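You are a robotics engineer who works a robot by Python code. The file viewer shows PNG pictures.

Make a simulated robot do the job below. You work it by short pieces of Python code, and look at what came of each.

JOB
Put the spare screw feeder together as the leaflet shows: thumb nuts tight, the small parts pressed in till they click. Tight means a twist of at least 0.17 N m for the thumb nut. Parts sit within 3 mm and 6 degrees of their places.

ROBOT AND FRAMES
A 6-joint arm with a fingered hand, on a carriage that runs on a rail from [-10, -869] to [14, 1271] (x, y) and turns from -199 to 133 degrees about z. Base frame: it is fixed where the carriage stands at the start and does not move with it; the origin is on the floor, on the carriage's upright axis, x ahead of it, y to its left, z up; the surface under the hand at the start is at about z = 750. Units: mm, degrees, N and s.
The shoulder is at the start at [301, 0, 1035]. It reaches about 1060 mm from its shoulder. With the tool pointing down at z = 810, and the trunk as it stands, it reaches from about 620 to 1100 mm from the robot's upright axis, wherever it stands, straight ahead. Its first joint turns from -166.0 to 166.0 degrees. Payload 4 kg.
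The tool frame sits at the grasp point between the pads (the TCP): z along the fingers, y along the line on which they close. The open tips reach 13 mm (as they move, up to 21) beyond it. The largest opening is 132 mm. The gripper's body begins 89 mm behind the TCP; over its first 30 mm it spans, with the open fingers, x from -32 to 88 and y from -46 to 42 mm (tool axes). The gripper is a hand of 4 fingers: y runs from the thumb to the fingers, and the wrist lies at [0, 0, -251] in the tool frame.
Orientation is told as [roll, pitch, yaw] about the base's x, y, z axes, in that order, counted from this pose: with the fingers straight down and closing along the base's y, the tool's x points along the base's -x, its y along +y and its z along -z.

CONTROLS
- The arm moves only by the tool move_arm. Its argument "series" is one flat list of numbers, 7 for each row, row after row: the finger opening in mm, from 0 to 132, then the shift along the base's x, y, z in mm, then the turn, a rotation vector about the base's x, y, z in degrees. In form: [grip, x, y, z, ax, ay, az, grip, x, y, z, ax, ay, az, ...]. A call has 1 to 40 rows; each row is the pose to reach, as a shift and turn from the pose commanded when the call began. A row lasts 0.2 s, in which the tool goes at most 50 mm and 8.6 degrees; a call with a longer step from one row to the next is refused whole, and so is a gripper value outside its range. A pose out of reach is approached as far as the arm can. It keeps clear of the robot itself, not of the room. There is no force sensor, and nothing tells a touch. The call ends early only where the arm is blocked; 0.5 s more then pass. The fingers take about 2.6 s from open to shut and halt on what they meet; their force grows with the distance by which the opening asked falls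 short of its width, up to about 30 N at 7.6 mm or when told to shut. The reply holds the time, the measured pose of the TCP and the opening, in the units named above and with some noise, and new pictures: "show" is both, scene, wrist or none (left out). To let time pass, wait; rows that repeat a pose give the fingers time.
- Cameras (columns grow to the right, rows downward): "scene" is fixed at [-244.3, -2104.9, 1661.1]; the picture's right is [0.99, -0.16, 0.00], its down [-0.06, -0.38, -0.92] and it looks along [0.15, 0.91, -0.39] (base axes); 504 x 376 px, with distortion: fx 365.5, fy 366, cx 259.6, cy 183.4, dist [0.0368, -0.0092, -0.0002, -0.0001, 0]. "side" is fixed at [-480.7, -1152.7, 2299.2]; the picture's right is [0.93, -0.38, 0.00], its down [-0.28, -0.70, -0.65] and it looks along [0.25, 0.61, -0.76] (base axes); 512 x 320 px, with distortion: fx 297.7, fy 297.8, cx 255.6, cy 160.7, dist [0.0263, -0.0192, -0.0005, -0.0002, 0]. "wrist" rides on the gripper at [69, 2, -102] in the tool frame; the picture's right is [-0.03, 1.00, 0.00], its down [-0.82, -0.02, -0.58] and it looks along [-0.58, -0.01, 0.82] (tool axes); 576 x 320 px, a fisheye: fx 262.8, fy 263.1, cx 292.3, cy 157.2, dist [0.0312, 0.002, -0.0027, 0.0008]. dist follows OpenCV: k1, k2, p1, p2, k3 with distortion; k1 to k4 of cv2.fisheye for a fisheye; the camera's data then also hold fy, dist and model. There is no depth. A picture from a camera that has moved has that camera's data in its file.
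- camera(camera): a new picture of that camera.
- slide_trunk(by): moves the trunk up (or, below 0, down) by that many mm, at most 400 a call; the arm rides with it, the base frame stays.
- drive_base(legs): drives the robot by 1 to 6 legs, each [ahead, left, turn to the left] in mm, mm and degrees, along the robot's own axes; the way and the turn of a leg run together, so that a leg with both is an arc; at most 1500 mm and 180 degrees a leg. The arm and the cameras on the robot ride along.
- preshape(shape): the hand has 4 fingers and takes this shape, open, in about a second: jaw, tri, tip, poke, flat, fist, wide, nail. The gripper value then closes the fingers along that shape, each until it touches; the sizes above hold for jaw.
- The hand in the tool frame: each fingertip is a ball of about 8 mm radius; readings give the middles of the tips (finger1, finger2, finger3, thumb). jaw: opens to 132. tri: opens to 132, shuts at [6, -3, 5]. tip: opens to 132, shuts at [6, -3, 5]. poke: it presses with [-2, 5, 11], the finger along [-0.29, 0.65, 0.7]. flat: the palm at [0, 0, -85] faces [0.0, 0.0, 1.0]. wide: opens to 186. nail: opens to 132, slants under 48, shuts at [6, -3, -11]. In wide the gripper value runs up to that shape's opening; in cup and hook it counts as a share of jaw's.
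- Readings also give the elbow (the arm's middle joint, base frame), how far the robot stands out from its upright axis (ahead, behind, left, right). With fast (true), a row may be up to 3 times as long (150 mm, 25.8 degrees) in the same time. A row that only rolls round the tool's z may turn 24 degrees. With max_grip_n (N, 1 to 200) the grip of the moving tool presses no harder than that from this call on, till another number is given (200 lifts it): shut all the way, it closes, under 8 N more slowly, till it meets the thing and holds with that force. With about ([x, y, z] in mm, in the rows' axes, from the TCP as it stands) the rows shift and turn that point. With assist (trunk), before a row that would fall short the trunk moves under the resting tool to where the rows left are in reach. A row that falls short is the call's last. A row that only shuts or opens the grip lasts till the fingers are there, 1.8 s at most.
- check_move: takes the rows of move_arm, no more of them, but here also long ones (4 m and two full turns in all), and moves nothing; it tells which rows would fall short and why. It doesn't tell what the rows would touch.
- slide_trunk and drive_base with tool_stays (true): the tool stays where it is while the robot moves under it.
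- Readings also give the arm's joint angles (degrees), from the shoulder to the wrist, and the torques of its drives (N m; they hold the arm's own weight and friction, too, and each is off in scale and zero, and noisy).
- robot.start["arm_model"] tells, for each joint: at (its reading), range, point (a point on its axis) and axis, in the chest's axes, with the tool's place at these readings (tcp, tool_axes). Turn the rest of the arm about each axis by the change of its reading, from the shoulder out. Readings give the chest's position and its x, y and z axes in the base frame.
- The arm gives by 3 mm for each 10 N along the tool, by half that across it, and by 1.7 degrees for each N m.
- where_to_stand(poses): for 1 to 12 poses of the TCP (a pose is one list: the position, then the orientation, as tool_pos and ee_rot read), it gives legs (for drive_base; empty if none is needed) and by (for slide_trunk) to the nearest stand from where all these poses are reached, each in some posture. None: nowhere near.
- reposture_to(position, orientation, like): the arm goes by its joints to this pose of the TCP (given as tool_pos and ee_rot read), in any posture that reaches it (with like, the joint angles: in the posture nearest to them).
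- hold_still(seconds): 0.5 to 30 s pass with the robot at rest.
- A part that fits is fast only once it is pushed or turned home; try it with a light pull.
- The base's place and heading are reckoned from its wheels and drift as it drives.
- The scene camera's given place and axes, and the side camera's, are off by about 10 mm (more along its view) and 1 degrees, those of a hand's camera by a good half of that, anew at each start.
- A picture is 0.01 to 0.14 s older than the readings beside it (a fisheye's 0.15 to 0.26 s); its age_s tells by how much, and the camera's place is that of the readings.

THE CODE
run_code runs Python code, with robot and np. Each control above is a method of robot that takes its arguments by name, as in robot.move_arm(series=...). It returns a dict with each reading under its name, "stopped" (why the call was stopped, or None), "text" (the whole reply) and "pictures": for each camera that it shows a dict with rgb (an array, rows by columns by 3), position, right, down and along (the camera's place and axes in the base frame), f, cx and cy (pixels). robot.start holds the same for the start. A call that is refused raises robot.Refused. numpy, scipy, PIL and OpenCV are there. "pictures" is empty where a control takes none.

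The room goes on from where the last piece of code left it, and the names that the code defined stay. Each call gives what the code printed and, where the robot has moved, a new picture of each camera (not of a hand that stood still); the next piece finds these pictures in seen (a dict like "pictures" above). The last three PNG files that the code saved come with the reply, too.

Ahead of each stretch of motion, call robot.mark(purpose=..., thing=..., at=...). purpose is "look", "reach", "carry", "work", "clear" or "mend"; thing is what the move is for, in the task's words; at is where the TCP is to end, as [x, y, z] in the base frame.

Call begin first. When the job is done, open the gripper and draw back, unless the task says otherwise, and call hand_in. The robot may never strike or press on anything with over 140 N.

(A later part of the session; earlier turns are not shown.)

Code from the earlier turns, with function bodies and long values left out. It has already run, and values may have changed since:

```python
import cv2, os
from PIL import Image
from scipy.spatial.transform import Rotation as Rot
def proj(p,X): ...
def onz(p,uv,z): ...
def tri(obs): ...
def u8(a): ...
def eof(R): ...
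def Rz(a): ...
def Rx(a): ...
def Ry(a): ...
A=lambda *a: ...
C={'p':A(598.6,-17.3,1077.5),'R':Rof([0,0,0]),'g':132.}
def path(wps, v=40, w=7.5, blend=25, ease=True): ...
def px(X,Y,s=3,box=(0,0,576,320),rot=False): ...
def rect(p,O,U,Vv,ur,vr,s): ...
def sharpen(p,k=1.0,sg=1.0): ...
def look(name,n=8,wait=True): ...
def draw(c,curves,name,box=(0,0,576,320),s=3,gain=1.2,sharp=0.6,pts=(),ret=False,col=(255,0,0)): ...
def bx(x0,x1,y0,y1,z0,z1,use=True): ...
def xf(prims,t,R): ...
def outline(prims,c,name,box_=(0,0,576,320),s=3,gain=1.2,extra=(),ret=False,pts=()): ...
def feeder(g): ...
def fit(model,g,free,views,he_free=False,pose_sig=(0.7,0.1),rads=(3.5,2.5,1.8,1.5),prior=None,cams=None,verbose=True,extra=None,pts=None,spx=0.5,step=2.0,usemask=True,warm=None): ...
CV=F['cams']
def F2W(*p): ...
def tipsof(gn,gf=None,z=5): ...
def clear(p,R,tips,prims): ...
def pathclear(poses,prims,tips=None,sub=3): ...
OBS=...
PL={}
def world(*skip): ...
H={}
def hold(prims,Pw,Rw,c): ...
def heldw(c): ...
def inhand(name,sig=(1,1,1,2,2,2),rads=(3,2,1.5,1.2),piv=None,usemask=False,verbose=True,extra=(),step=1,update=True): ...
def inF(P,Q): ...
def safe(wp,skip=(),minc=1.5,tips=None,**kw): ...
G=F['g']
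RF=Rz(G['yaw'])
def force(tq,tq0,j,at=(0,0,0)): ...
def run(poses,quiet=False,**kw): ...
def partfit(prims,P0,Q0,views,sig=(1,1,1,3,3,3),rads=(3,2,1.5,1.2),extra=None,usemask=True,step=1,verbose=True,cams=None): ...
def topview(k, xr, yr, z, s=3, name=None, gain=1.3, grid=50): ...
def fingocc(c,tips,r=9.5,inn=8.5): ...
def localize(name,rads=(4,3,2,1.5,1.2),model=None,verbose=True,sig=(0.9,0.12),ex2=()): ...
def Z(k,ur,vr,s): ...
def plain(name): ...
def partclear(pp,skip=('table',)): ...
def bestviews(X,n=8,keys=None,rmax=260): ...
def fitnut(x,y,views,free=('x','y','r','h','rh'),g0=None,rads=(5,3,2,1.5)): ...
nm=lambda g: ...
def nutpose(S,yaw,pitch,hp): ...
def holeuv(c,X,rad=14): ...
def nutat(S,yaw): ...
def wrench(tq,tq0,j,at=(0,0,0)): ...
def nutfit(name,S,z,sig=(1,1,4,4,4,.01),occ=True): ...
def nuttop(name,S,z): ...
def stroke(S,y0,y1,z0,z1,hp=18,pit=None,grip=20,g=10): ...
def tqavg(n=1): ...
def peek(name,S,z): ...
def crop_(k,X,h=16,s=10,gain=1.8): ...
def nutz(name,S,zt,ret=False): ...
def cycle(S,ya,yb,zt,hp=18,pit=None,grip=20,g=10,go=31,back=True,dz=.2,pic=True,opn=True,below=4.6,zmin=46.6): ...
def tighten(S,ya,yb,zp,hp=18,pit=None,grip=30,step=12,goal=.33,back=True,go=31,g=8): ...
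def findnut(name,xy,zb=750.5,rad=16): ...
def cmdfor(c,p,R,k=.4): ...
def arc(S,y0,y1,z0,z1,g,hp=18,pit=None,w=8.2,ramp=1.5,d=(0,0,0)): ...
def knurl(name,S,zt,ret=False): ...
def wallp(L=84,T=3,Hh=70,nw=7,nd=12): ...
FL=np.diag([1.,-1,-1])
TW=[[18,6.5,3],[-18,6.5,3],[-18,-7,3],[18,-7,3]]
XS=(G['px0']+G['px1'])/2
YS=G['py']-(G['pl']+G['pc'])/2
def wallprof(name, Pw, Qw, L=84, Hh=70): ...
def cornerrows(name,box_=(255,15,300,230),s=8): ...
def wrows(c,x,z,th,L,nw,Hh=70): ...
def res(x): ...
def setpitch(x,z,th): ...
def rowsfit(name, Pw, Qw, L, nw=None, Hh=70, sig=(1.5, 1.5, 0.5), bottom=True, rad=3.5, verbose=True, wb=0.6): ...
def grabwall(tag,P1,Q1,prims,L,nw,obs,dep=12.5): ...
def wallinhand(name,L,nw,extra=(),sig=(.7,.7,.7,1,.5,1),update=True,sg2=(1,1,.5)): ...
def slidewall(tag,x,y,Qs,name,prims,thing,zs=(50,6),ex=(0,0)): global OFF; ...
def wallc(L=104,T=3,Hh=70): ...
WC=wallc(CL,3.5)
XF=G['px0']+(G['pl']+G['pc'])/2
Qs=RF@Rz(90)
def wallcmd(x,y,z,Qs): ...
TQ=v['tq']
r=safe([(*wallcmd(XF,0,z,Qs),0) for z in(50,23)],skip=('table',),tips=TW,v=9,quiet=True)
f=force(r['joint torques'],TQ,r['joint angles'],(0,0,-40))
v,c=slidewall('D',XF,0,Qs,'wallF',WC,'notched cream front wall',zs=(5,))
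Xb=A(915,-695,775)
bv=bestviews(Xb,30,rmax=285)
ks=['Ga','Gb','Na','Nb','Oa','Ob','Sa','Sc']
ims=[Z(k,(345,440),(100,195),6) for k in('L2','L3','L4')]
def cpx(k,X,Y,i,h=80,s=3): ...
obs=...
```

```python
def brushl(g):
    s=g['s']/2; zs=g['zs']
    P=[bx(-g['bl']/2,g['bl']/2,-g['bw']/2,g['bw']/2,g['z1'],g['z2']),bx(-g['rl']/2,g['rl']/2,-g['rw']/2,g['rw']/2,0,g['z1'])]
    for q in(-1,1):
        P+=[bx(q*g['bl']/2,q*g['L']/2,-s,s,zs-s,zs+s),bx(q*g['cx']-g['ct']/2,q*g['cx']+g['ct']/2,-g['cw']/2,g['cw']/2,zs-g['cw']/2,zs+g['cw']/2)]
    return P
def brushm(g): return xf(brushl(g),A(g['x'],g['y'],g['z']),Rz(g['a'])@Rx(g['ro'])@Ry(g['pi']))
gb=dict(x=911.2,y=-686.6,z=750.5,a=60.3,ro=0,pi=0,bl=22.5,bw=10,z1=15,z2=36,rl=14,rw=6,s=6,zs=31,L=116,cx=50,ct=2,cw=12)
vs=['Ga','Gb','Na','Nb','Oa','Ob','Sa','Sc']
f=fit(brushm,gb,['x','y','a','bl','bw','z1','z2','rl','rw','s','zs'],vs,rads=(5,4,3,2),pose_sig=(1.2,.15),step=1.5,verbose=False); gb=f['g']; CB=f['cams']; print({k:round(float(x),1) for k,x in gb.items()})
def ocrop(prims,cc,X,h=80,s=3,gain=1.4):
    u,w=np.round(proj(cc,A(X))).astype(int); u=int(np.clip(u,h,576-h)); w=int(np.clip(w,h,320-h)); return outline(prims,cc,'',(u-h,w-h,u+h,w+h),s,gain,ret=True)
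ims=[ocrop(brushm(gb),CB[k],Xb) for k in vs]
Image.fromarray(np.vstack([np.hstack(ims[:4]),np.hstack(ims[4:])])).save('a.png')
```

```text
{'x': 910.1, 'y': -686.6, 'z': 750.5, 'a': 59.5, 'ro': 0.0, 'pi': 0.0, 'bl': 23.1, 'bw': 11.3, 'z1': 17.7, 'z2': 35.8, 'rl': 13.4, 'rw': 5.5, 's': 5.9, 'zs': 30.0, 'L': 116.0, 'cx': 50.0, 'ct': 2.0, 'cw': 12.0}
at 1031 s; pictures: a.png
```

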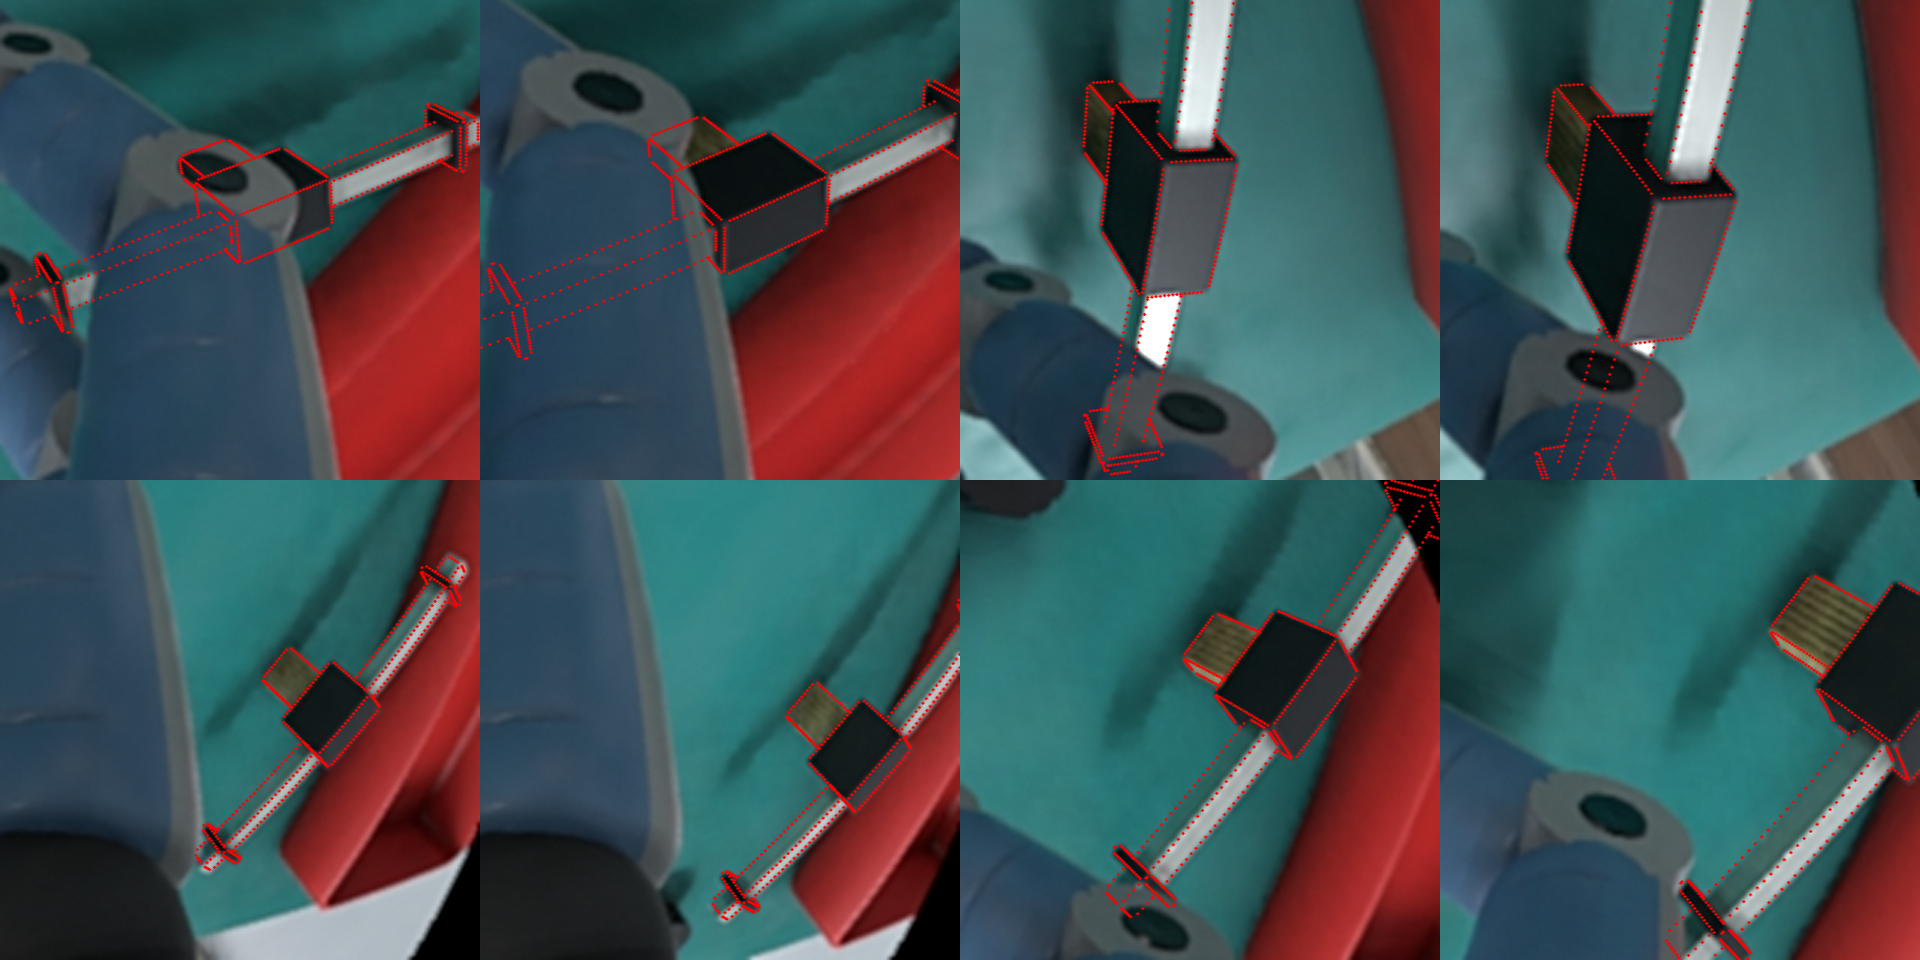

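```python
f=fit(brushm,gb,['x','y','a','ro','pi','bl','bw','z1','z2','rl','rw','s','zs','L','cx','ct','cw'],vs,rads=(3,2,1.5),pose_sig=(1.2,.15),step=1.,verbose=True,warm=CB,prior=dict(ro=1,pi=1,ct=.5,L=2,cx=1.5,cw=1.5)); gb=f['g']; CB=f['cams']
# notch depth from face-on views
row=[]
for k,y_ in(('Pa',YS+1.5),('Qa',YS+1.5),('Cd',-YS+1.5),('Dd',-YS+1.5),('Ci',YS-1.5),('Qi',YS-1.5)):
    im=u8(rect(sharpen(CV[k],.6),F2W(XS,y_,0),RF@A(1,0,0),A(0,0,1),(-15,15),(48,76),10)*2.0).copy()
    for z in(70,65,60,55): cv2.line(im,(0,int((76-z)*10)),(30,int((76-z)*10)),(255,0,0),1)
    cv2.putText(im,k,(3,14),0,.5,(255,255,0),1); row.append(im)
row2=[]
for k,P_ in(('Pd',A(836.1-1.5,-62.9,754.1)),('Pe',A(836.1-1.5,-62.9,754.1)),('Pg',A(836.1-1.5,-62.9,754.1)),('Ph',A(836.1-1.5,-62.9,754.1)),('Pi',A(836.1-1.5,-62.9,754.1)),('Of',A(836.1-1.5,-62.9,754.1))):
    im=u8(rect(sharpen(CV[k],.6),P_,A(0,1,0),A(0,0,1),(-15,15),(48,76),10)*2.0).copy()
    for z in(70,65,60,55): cv2.line(im,(0,int((76-z)*10)),(30,int((76-z)*10)),(255,0,0),1)
    cv2.putText(im,k,(3,14),0,.5,(255,255,0),1); row2.append(im)
Image.fromarray(np.vstack([np.hstack(row),np.hstack(row2)])).save('a.png')
Image.fromarray(np.hstack([ocrop(brushm(gb),CB[k],A(gb['x'],gb['y'],780)+q*Rz(gb['a'])@A(52,0,0),h=24,s=10) for k,q in(('Ga',1),('Ga',-1),('Oa',1),('Sa',-1))])).save('b.png')
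```

```text
x=910.94(0.56) y=-686.83(0.48) a=59.68(0.17) ro=-0.50(0.25) pi=-0.35(0.14) bl=23.25(0.12) bw=11.35(0.11) z1=17.65(0.19) z2=35.99(0.21) rl=13.42(0.15) rw=5.95(0.22) s=5.96(0.06) zs=30.10(0.20) L=118.63(0.55) cx=50.30(0.18) ct=2.66(0.12) cw=11.05(0.20)
   Ga 158 med 0.16 [ 0.55 -0.44 -0.3  -0.02  0.03 -0.01]
   Gb 217 med 0.22 [ 0.71 -0.09  0.08 -0.04  0.06  0.  ]
   Na 229 med 0.21 [-0.75  0.62  0.07 -0.05 -0.06  0.03]
   Nb 215 med 0.17 [-0.45 -0.2   0.74 -0.05 -0.09  0.01]
   Oa 299 med 0.29 [-0.11  0.02 -0.17  0.07  0.02 -0.03]
   Ob 293 med 0.28 [ 0.02  0.12 -0.28  0.07  0.02 -0.02]
   Sa 280 med 0.33 [-0.11 -0.43 -0.25 -0.02  0.07 -0.  ]
   Sc 238 med 0.27 [ 0.11  0.41 -0.17  0.03  0.01 -0.  ]
at 1031 s; pictures: a.png, b.png
```

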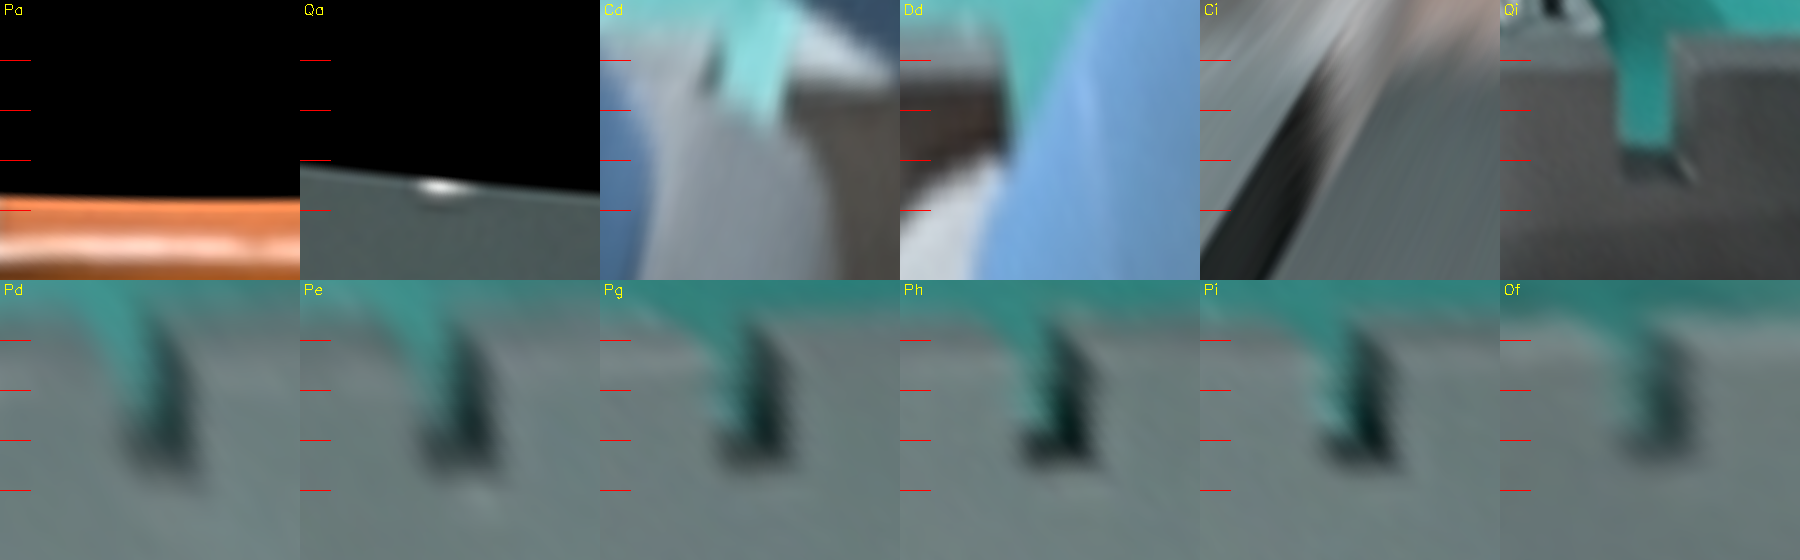

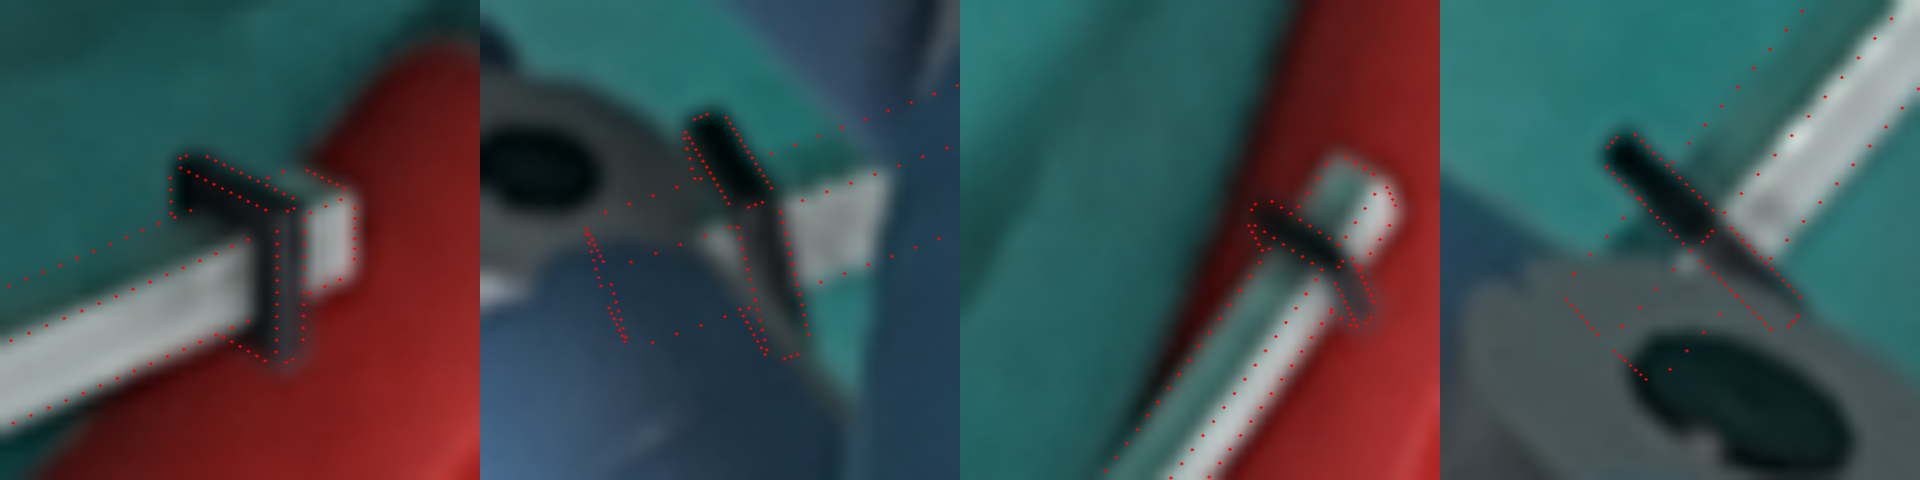

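```python
gb.update(ro=0,pi=0); BR=brushl(gb); Pb=A(gb['x'],gb['y'],750.5); Qb=Rz(gb['a']); OBS['brush']=xf(BR,Pb,Qb)
print([(k,p[1].round(0),p[2].round(0)) for k in('blocks','frame') for p in OBS[k]])
print(tri([(CV['Na'],px(1620,397)),(CV['Ob'],px(838-480+(0),947-480,3,(int(np.clip(round(proj(CV['Ob'],Xb)[0]),80,496))-80,int(np.clip(round(proj(CV['Ob'],Xb)[1]),80,240))-80,0,0))),(CV['Oa'],px(1572,906))]))
ims=[topview(k,(860,1060),(-830,-570),z,s=2.4,gain=1.2) for k,z in(('Na',795),('Oa',795),('Ga',795))]
Image.fromarray(np.hstack(ims)).save('a.png')
Rf=RF@Rz(90)@FL
for g_ in(2,8,11,14): print(g_,[round(float(clear(F2W(XS,0,60.7+dz+4),Rf,tipsof(g_),world('table'))[0]),1) for dz in(0,2,4)])
```

```text
[('blocks', array([ 622., -495.,  756.]), array([16., 17.,  6.])), ('blocks', array([ 622., -604.,  757.]), array([24., 18.,  7.])), ('blocks', array([ 773., -596.,  758.]), array([13., 14.,  8.])), ('blocks', array([ 853., -538.,  771.]), array([15., 44., 21.])), ('blocks', array([ 982., -442.,  757.]), array([68., 38.,  7.])), ('blocks', array([1020., -702.,  771.]), array([55., 98., 21.])), ('frame', array([1000., -432.,  773.]), array([60., 72., 22.]))]
(array([ 963.96, -773.37,  787.55]), [array([0.4, 1. ]), array([-0.2, -0.6]), array([0.1, 0. ])])
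2 [7.6, 8.4, 9.0]
8 [5.2, 5.7, 6.5]
11 [3.9, 4.5, 5.2]
14 [2.6, 3.2, 3.8]
at 1031 s; pictures: a.png
```

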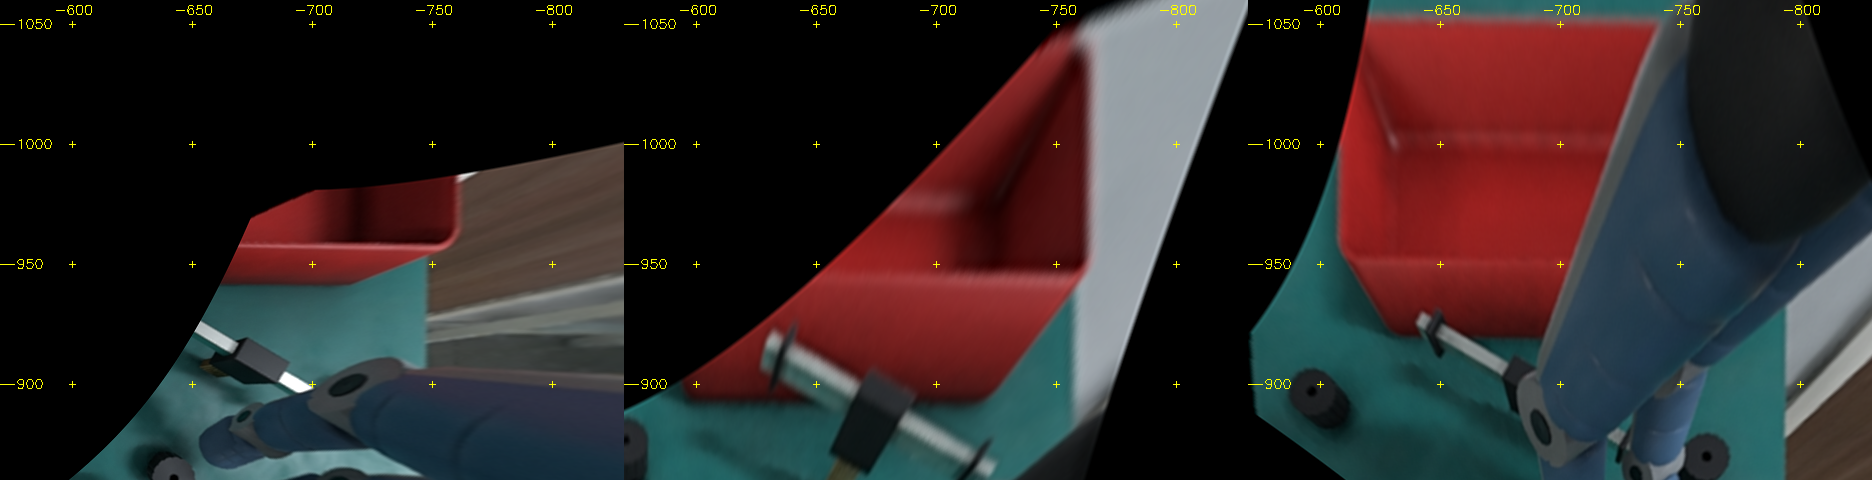

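```python
OFF=A(.3,1.6,-.8)
Rg=Qb@FL; pg=Pb+A(0,0,30.1+4.2); p0=C['p']; print(clear(pg,Rg,tipsof(24),world('brush')))
wp=[(p0+A(0,0,24),None,14),(p0+A(10,-14,58),None,18),(A(830,-520,915),Rz(12)@Rg,26),(pg+A(-6,10,78),Rg,26),(pg+A(0,0,32)-OFF,Rg,26)]
robot.mark(purpose='reach',thing='brush shaft',at=list(pg))
r=safe(wp,skip=('wallF',),v=44,minc=1,blend=18)
v,c=plain('Ba'); TQ=v['tq']
P1,Q1=partfit(BR,Pb,Qb,['Ba'],sig=(2,2,.7,.3,.3,1.5),usemask=False,extra=fingocc(c,v['tips']),rads=(4,3,2,1.5)); print(P1,eof(Q1@FL))
outline(xf(BR,P1,Q1),c,'a.png',s=3,gain=1.4)
```

```text
(np.float64(4.438495195907182), np.int64(130), array([18.  , 36.04, -8.79]))
clear (np.float64(1.6), 'row', 0, 'of', 14, 'prim', array([ 690., -325.,  856.]), 'hand', array([-18., -15.,   5.]))
t 1034.0 pos [910.6, -686.5, 816.9] rot [0.1, -0.1, -120.5] grip 25.3 stop None | cmd [ 910.6 -688.4  817.6] [   0.     0.  -120.3]
tx=0.03(0.17) ty=0.06(0.20) tz=0.67(0.34) ax=-0.01(0.25) ay=-0.09(0.24) az=-0.29(0.06)
   Ba 436 med 0.33 
[ 910.98 -686.77  751.17] [   0.09    0.03 -120.6 ]
at 1034 s; pictures: scene, wrist, side, a.png
```

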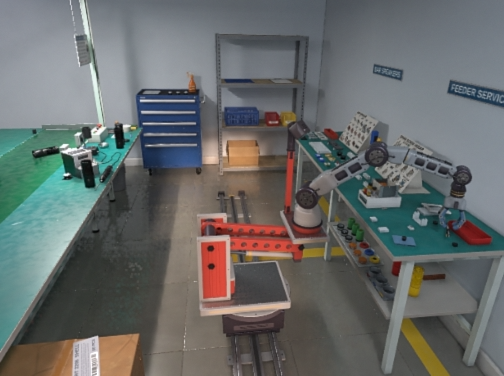

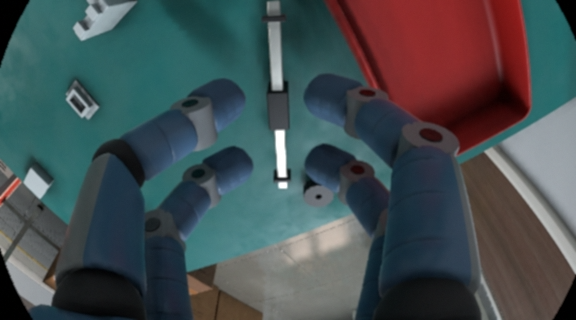

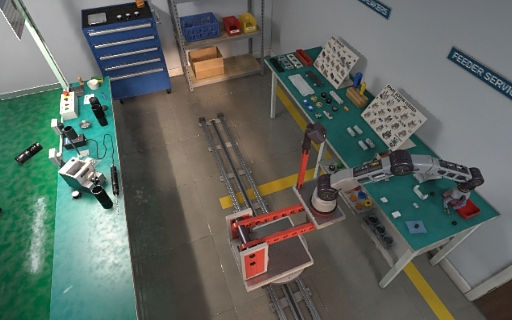

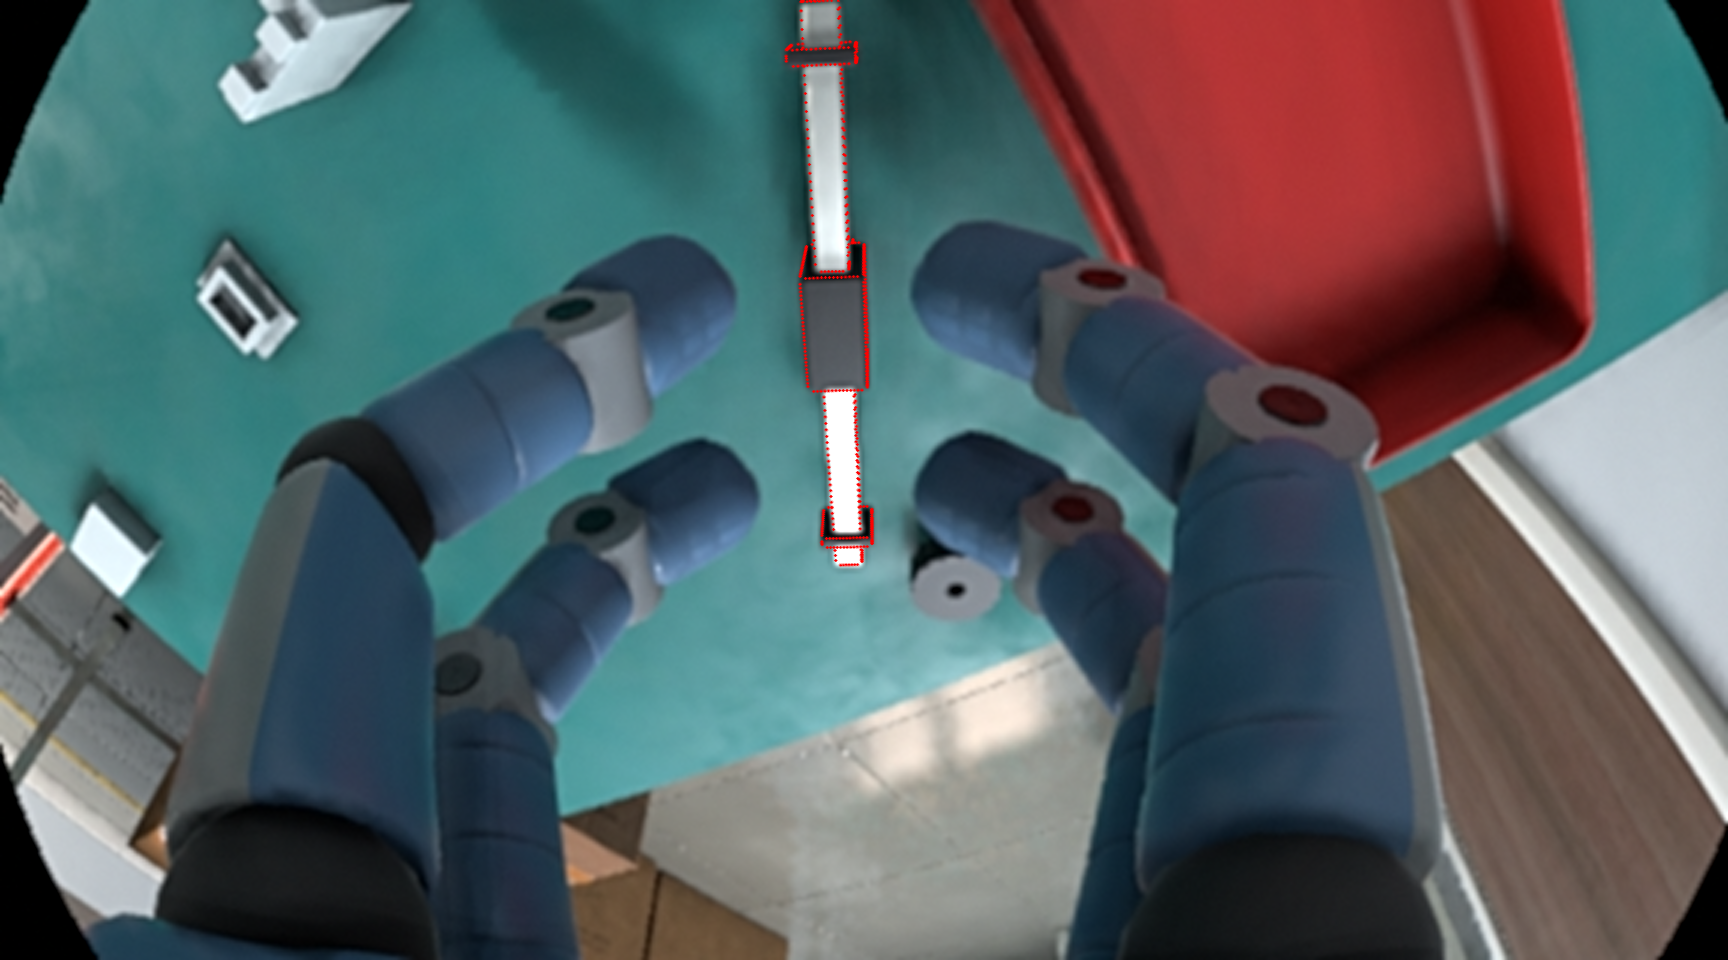

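```python
Rg=Rz(eof(Q1@FL)[2]+180)@FL; pg=P1+A(0,0,30.1+4.4); p,R=cmdfor(c,pg,Rg,k=.25)
r=run(path([(p+A(0,0,14),R,22),(p,R,18)],v=14),quiet=True)
v,c=plain('Bb'); P2,Q2=partfit(BR,P1,Q1,['Bb'],sig=(1.5,1.5,1,.3,.3,1),usemask=False,extra=fingocc(c,v['tips']))
e=(c['tp']+c['tR']@A(0,0,5)-P2)@Q2; print('pinch in brush',e,Rot.from_matrix(Q2.T@c['tR']@FL).as_rotvec(degrees=True),v['tips'])
b=(225,0,335,235)
Image.fromarray(np.hstack([draw(c,[],'',b,6,1.3,ret=True),outline(xf(BR,P2,Q2),c,'',b,6,1.3,ret=True)])).save('a.png')
```

```text
tx=-0.20(0.16) ty=0.16(0.19) tz=-0.02(0.28) ax=-0.00(0.23) ay=-0.09(0.23) az=0.05(0.06)
   Bb 435 med 0.36 
pinch in brush [-0.33 -0.03 30.13] [0.04 0.14 0.07] [[17.6, 17.0, 5.9], [-17.2, 17.0, 4.9], [-17.0, -16.6, 4.8], [17.7, -17.7, 4.4]]
at 1036 s; pictures: scene, wrist, side, a.png
```

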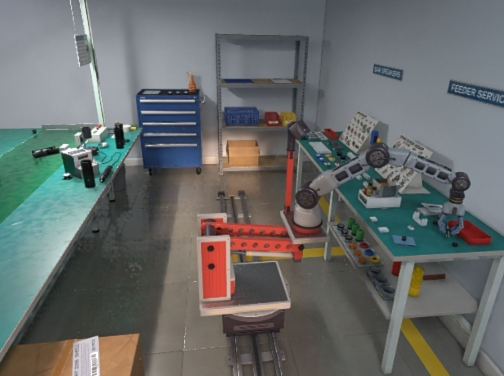

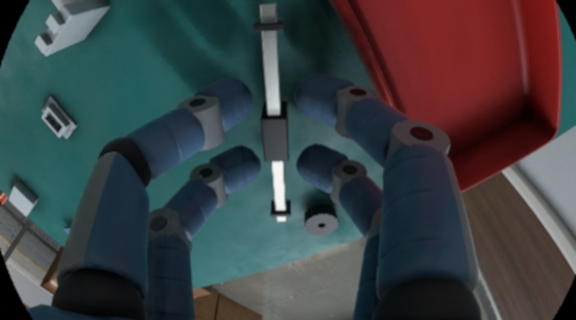

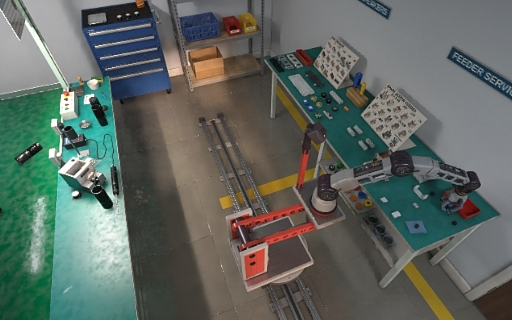

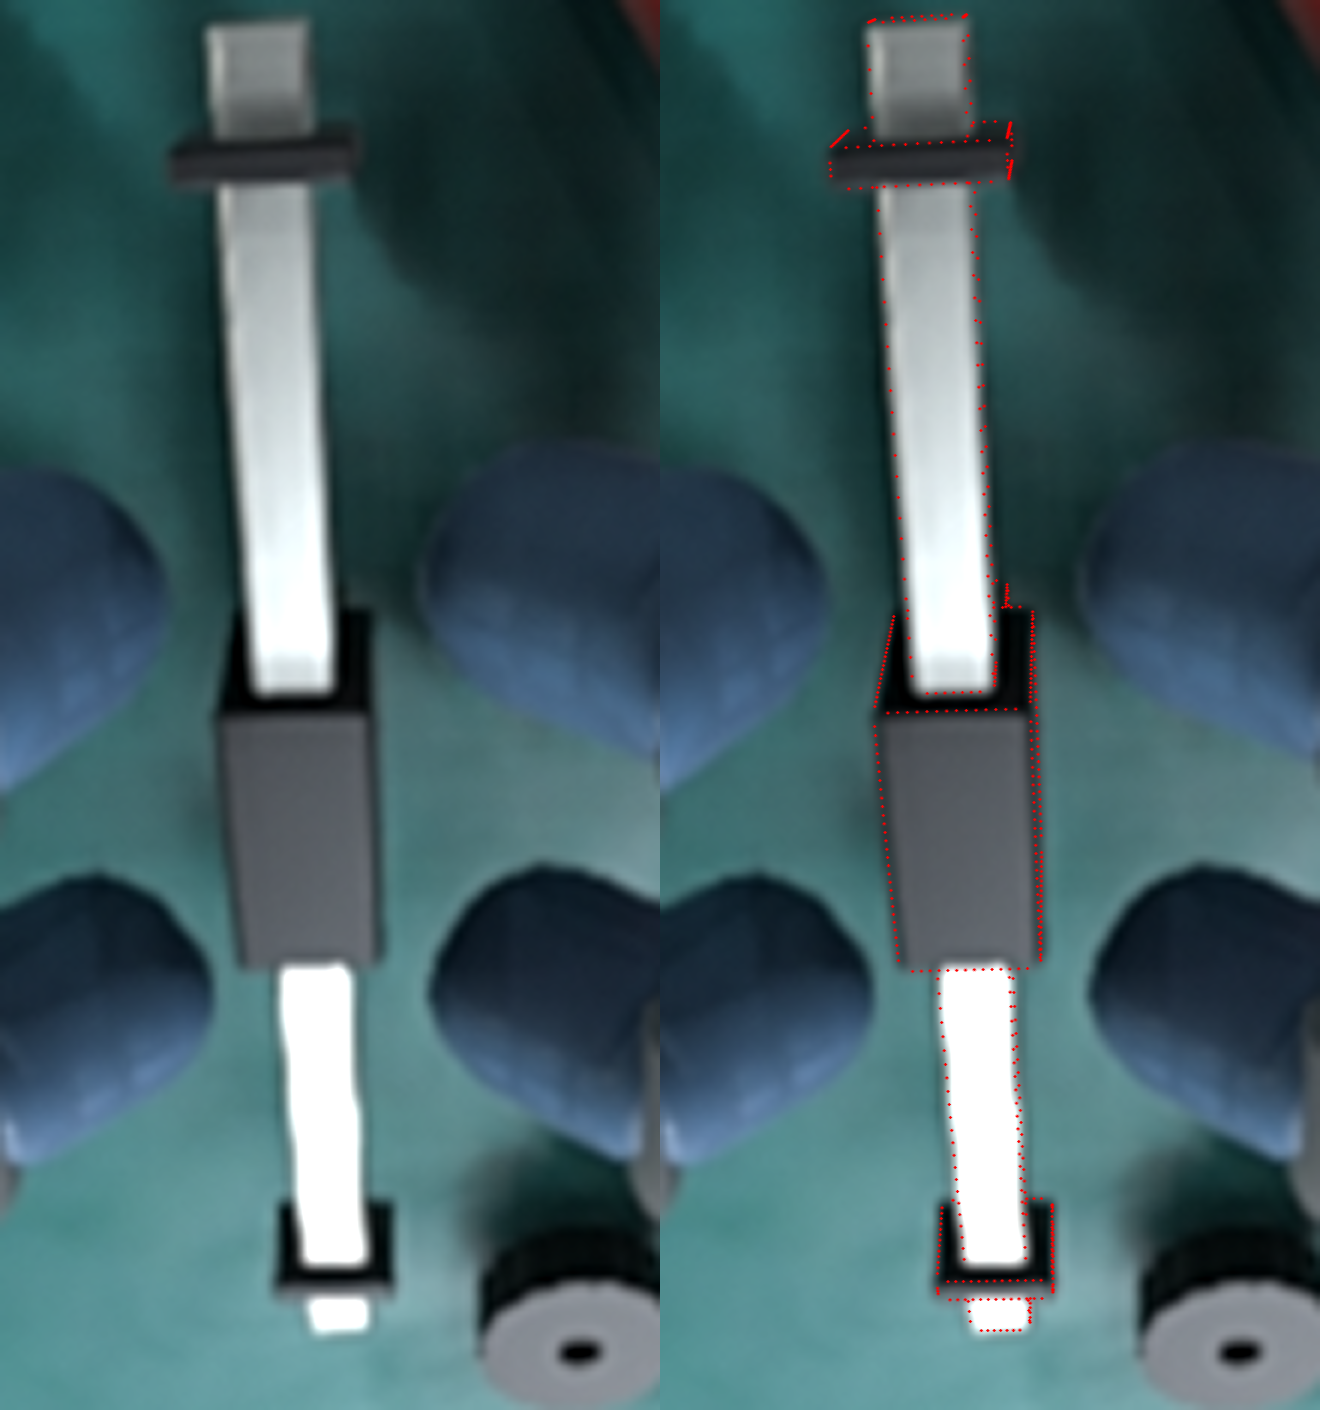

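```python
p=C['p']+A(0,0,-.7)
r=run([(p,C['R'],13),(p,C['R'],0)],max_grip_n=14)
v,c=plain('Bc'); print(v['tips'],force(v['tq'],TQ,v['j']))
OBS.pop('brush'); hold(BR,P2,Q2,c)
P1,Q1=inhand('Bc',sig=(1,1,1.5,5,1.5,1.5),piv=(0,0,5),extra=fingocc(c,v['tips']),usemask=False)
print(H['t'],Rot.from_matrix(H['R']@FL).as_rotvec(degrees=True))
Image.fromarray(np.hstack([draw(c,[],'',b,6,1.3,ret=True),outline(heldw(c),c,'',b,6,1.3,ret=True)])).save('a.png')
```

```text
t 1038.4 pos [910.8, -687.0, 785.1] rot [0.1, -0.1, -120.5] grip 3.0 stop None | cmd [ 910.8 -688.3  785.9] [  -0.1    0.1 -120.4]
[[18.6, 8.0, 4.7], [-18.3, 9.5, 4.1], [-17.7, -8.6, 4.7], [18.3, -9.2, 4.7]] [ 0.17  0.01 -0.43]
tx=0.35(0.17) ty=0.55(0.08) tz=-0.58(0.39) ax=1.67(0.50) ay=-0.30(0.44) az=-0.01(0.14)
   Bc 200 med 0.34 
[ 0.92 -0.92 33.01] [ 1.67 -0.15  0.05]
at 1039 s; pictures: scene, wrist, side, a.png
```

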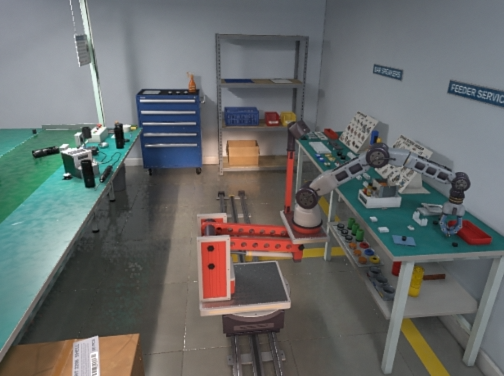

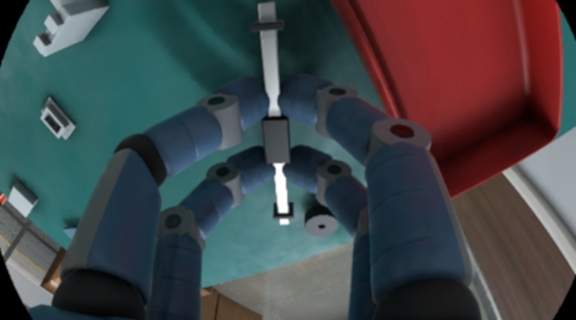

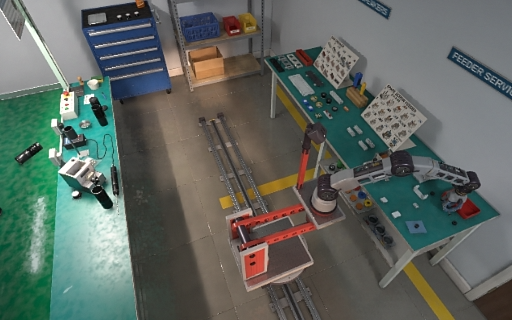

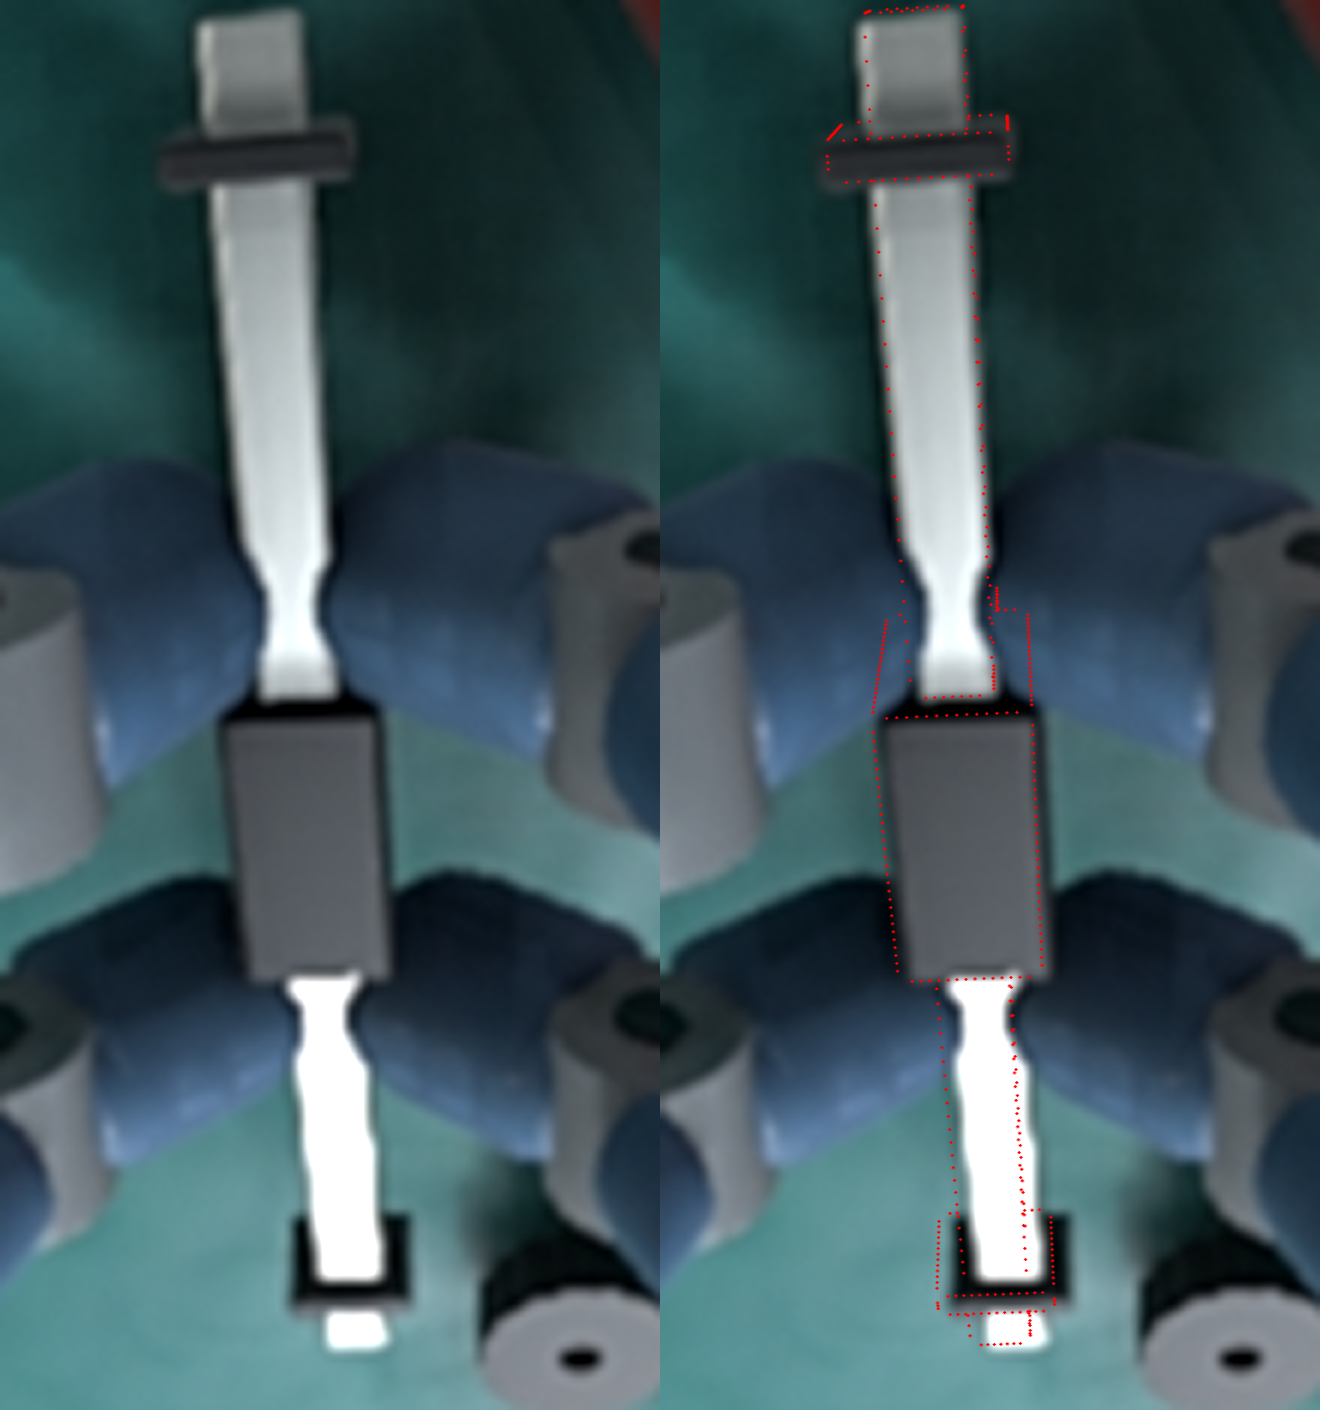

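```python
H['R']=Rz(-1.1)@Rx(-1.5)@H['R']; H['t']=A(.5,.5,33)
P1,Q1=inhand('Bc',sig=(1,1,1.5,2,1.5,1.5),piv=(0,0,5),extra=fingocc(c,v['tips']),usemask=False,rads=(4,3,2,1.5))
print(H['t'],Rot.from_matrix(H['R']@FL).as_rotvec(degrees=True))
TB=[[18,8.5,4.5],[-18,9,4.5],[-18,-9,4.5],[18,-9,4.5]]
ZS=gb['zs']; Qs=RF@Rz(90); OFF=A(.4,1.4,-.8)
pw,Rw=wallcmd(XS,0,77-ZS,Qs); p0=C['p']; Ra=C['R']
wp=[(p0+A(0,0,20),None,None),(p0+A(-14,30,90),Rz(5)@Ra,None),(A(790,-440,940),Rz(-6)@Rw,None),(pw+A(0,-20,48),Rw,None),(pw+A(0,0,34),Rw,None),(pw,Rw,None)]
robot.mark(purpose='carry',thing='brush shaft',at=list(pw-A(0,0,16)))
ps=path(wp,v=36,blend=14); pc=partclear([(p+OFF,R,g) for p,R,g in ps],('table',)); print(pc,pathclear(ps,world(),TB)); assert min(pc)>=2
r=run(ps)
v=look('Bd'); TQ=v['tq']; c=localize('Bd')
P1,Q1=inhand('Bd',sig=(.7,.7,.7,2,1,1),piv=(0,0,5),extra=fingocc(c,v['tips']),usemask=False); print(inF(P1+Q1@A(0,0,ZS),Q1))
outline(heldw(c)+feeder(G)+PL['wallL']+PL['wallR'],c,'a.png',s=3,gain=1.3)
Image.fromarray(np.hstack([draw(c,[],'',b,6,1.3,ret=True),outline(heldw(c)+PL['wallL']+PL['wallR'],c,'',b,6,1.3,ret=True)])).save('b.png')
```

```text
tx=0.30(0.16) ty=0.06(0.05) tz=0.10(0.37) ax=-0.90(0.43) ay=-0.37(0.38) az=0.05(0.07)
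   Bc 287 med 0.31 
[ 0.62  1.   33.09] [-0.73 -0.52 -0.99]
[21, 32, 61, 83, 69, 70, 79, 88, 85, 63, 54, 43, 25, 29, 35, 10, 2] (np.float64(13.6), 'row', 16, 'of', 17, 'prim', array([ 719., -297.,  880.]), 'hand', array([-18., -25.,  -4.]))
t 1042.8 pos [759.2, -297.8, 891.7] rot [-0.4, 0.6, -92.0] grip 2.9 stop None | cmd [ 761.5 -300.2  890.9] [ -0.7   0.5 -91.6]
Bd tool-cmd [-2.05  1.86 -0.09] [ 0.03 -0.28 -0.43] tool-mean [-0.46  0.25 -0.56] [-0.04  0.03 -0.06]
tx=-0.16(0.15) ty=0.07(0.06) tz=0.29(0.35) ax=-1.40(0.64) ay=-0.78(0.35) az=-0.38(0.07)
   Bd 282 med 0.36 
(array([115.79,   0.3 ,  77.42]), array([-1.66,  0.77, 90.13]))
at 1043 s; pictures: scene, wrist, side, a.png, b.png
```

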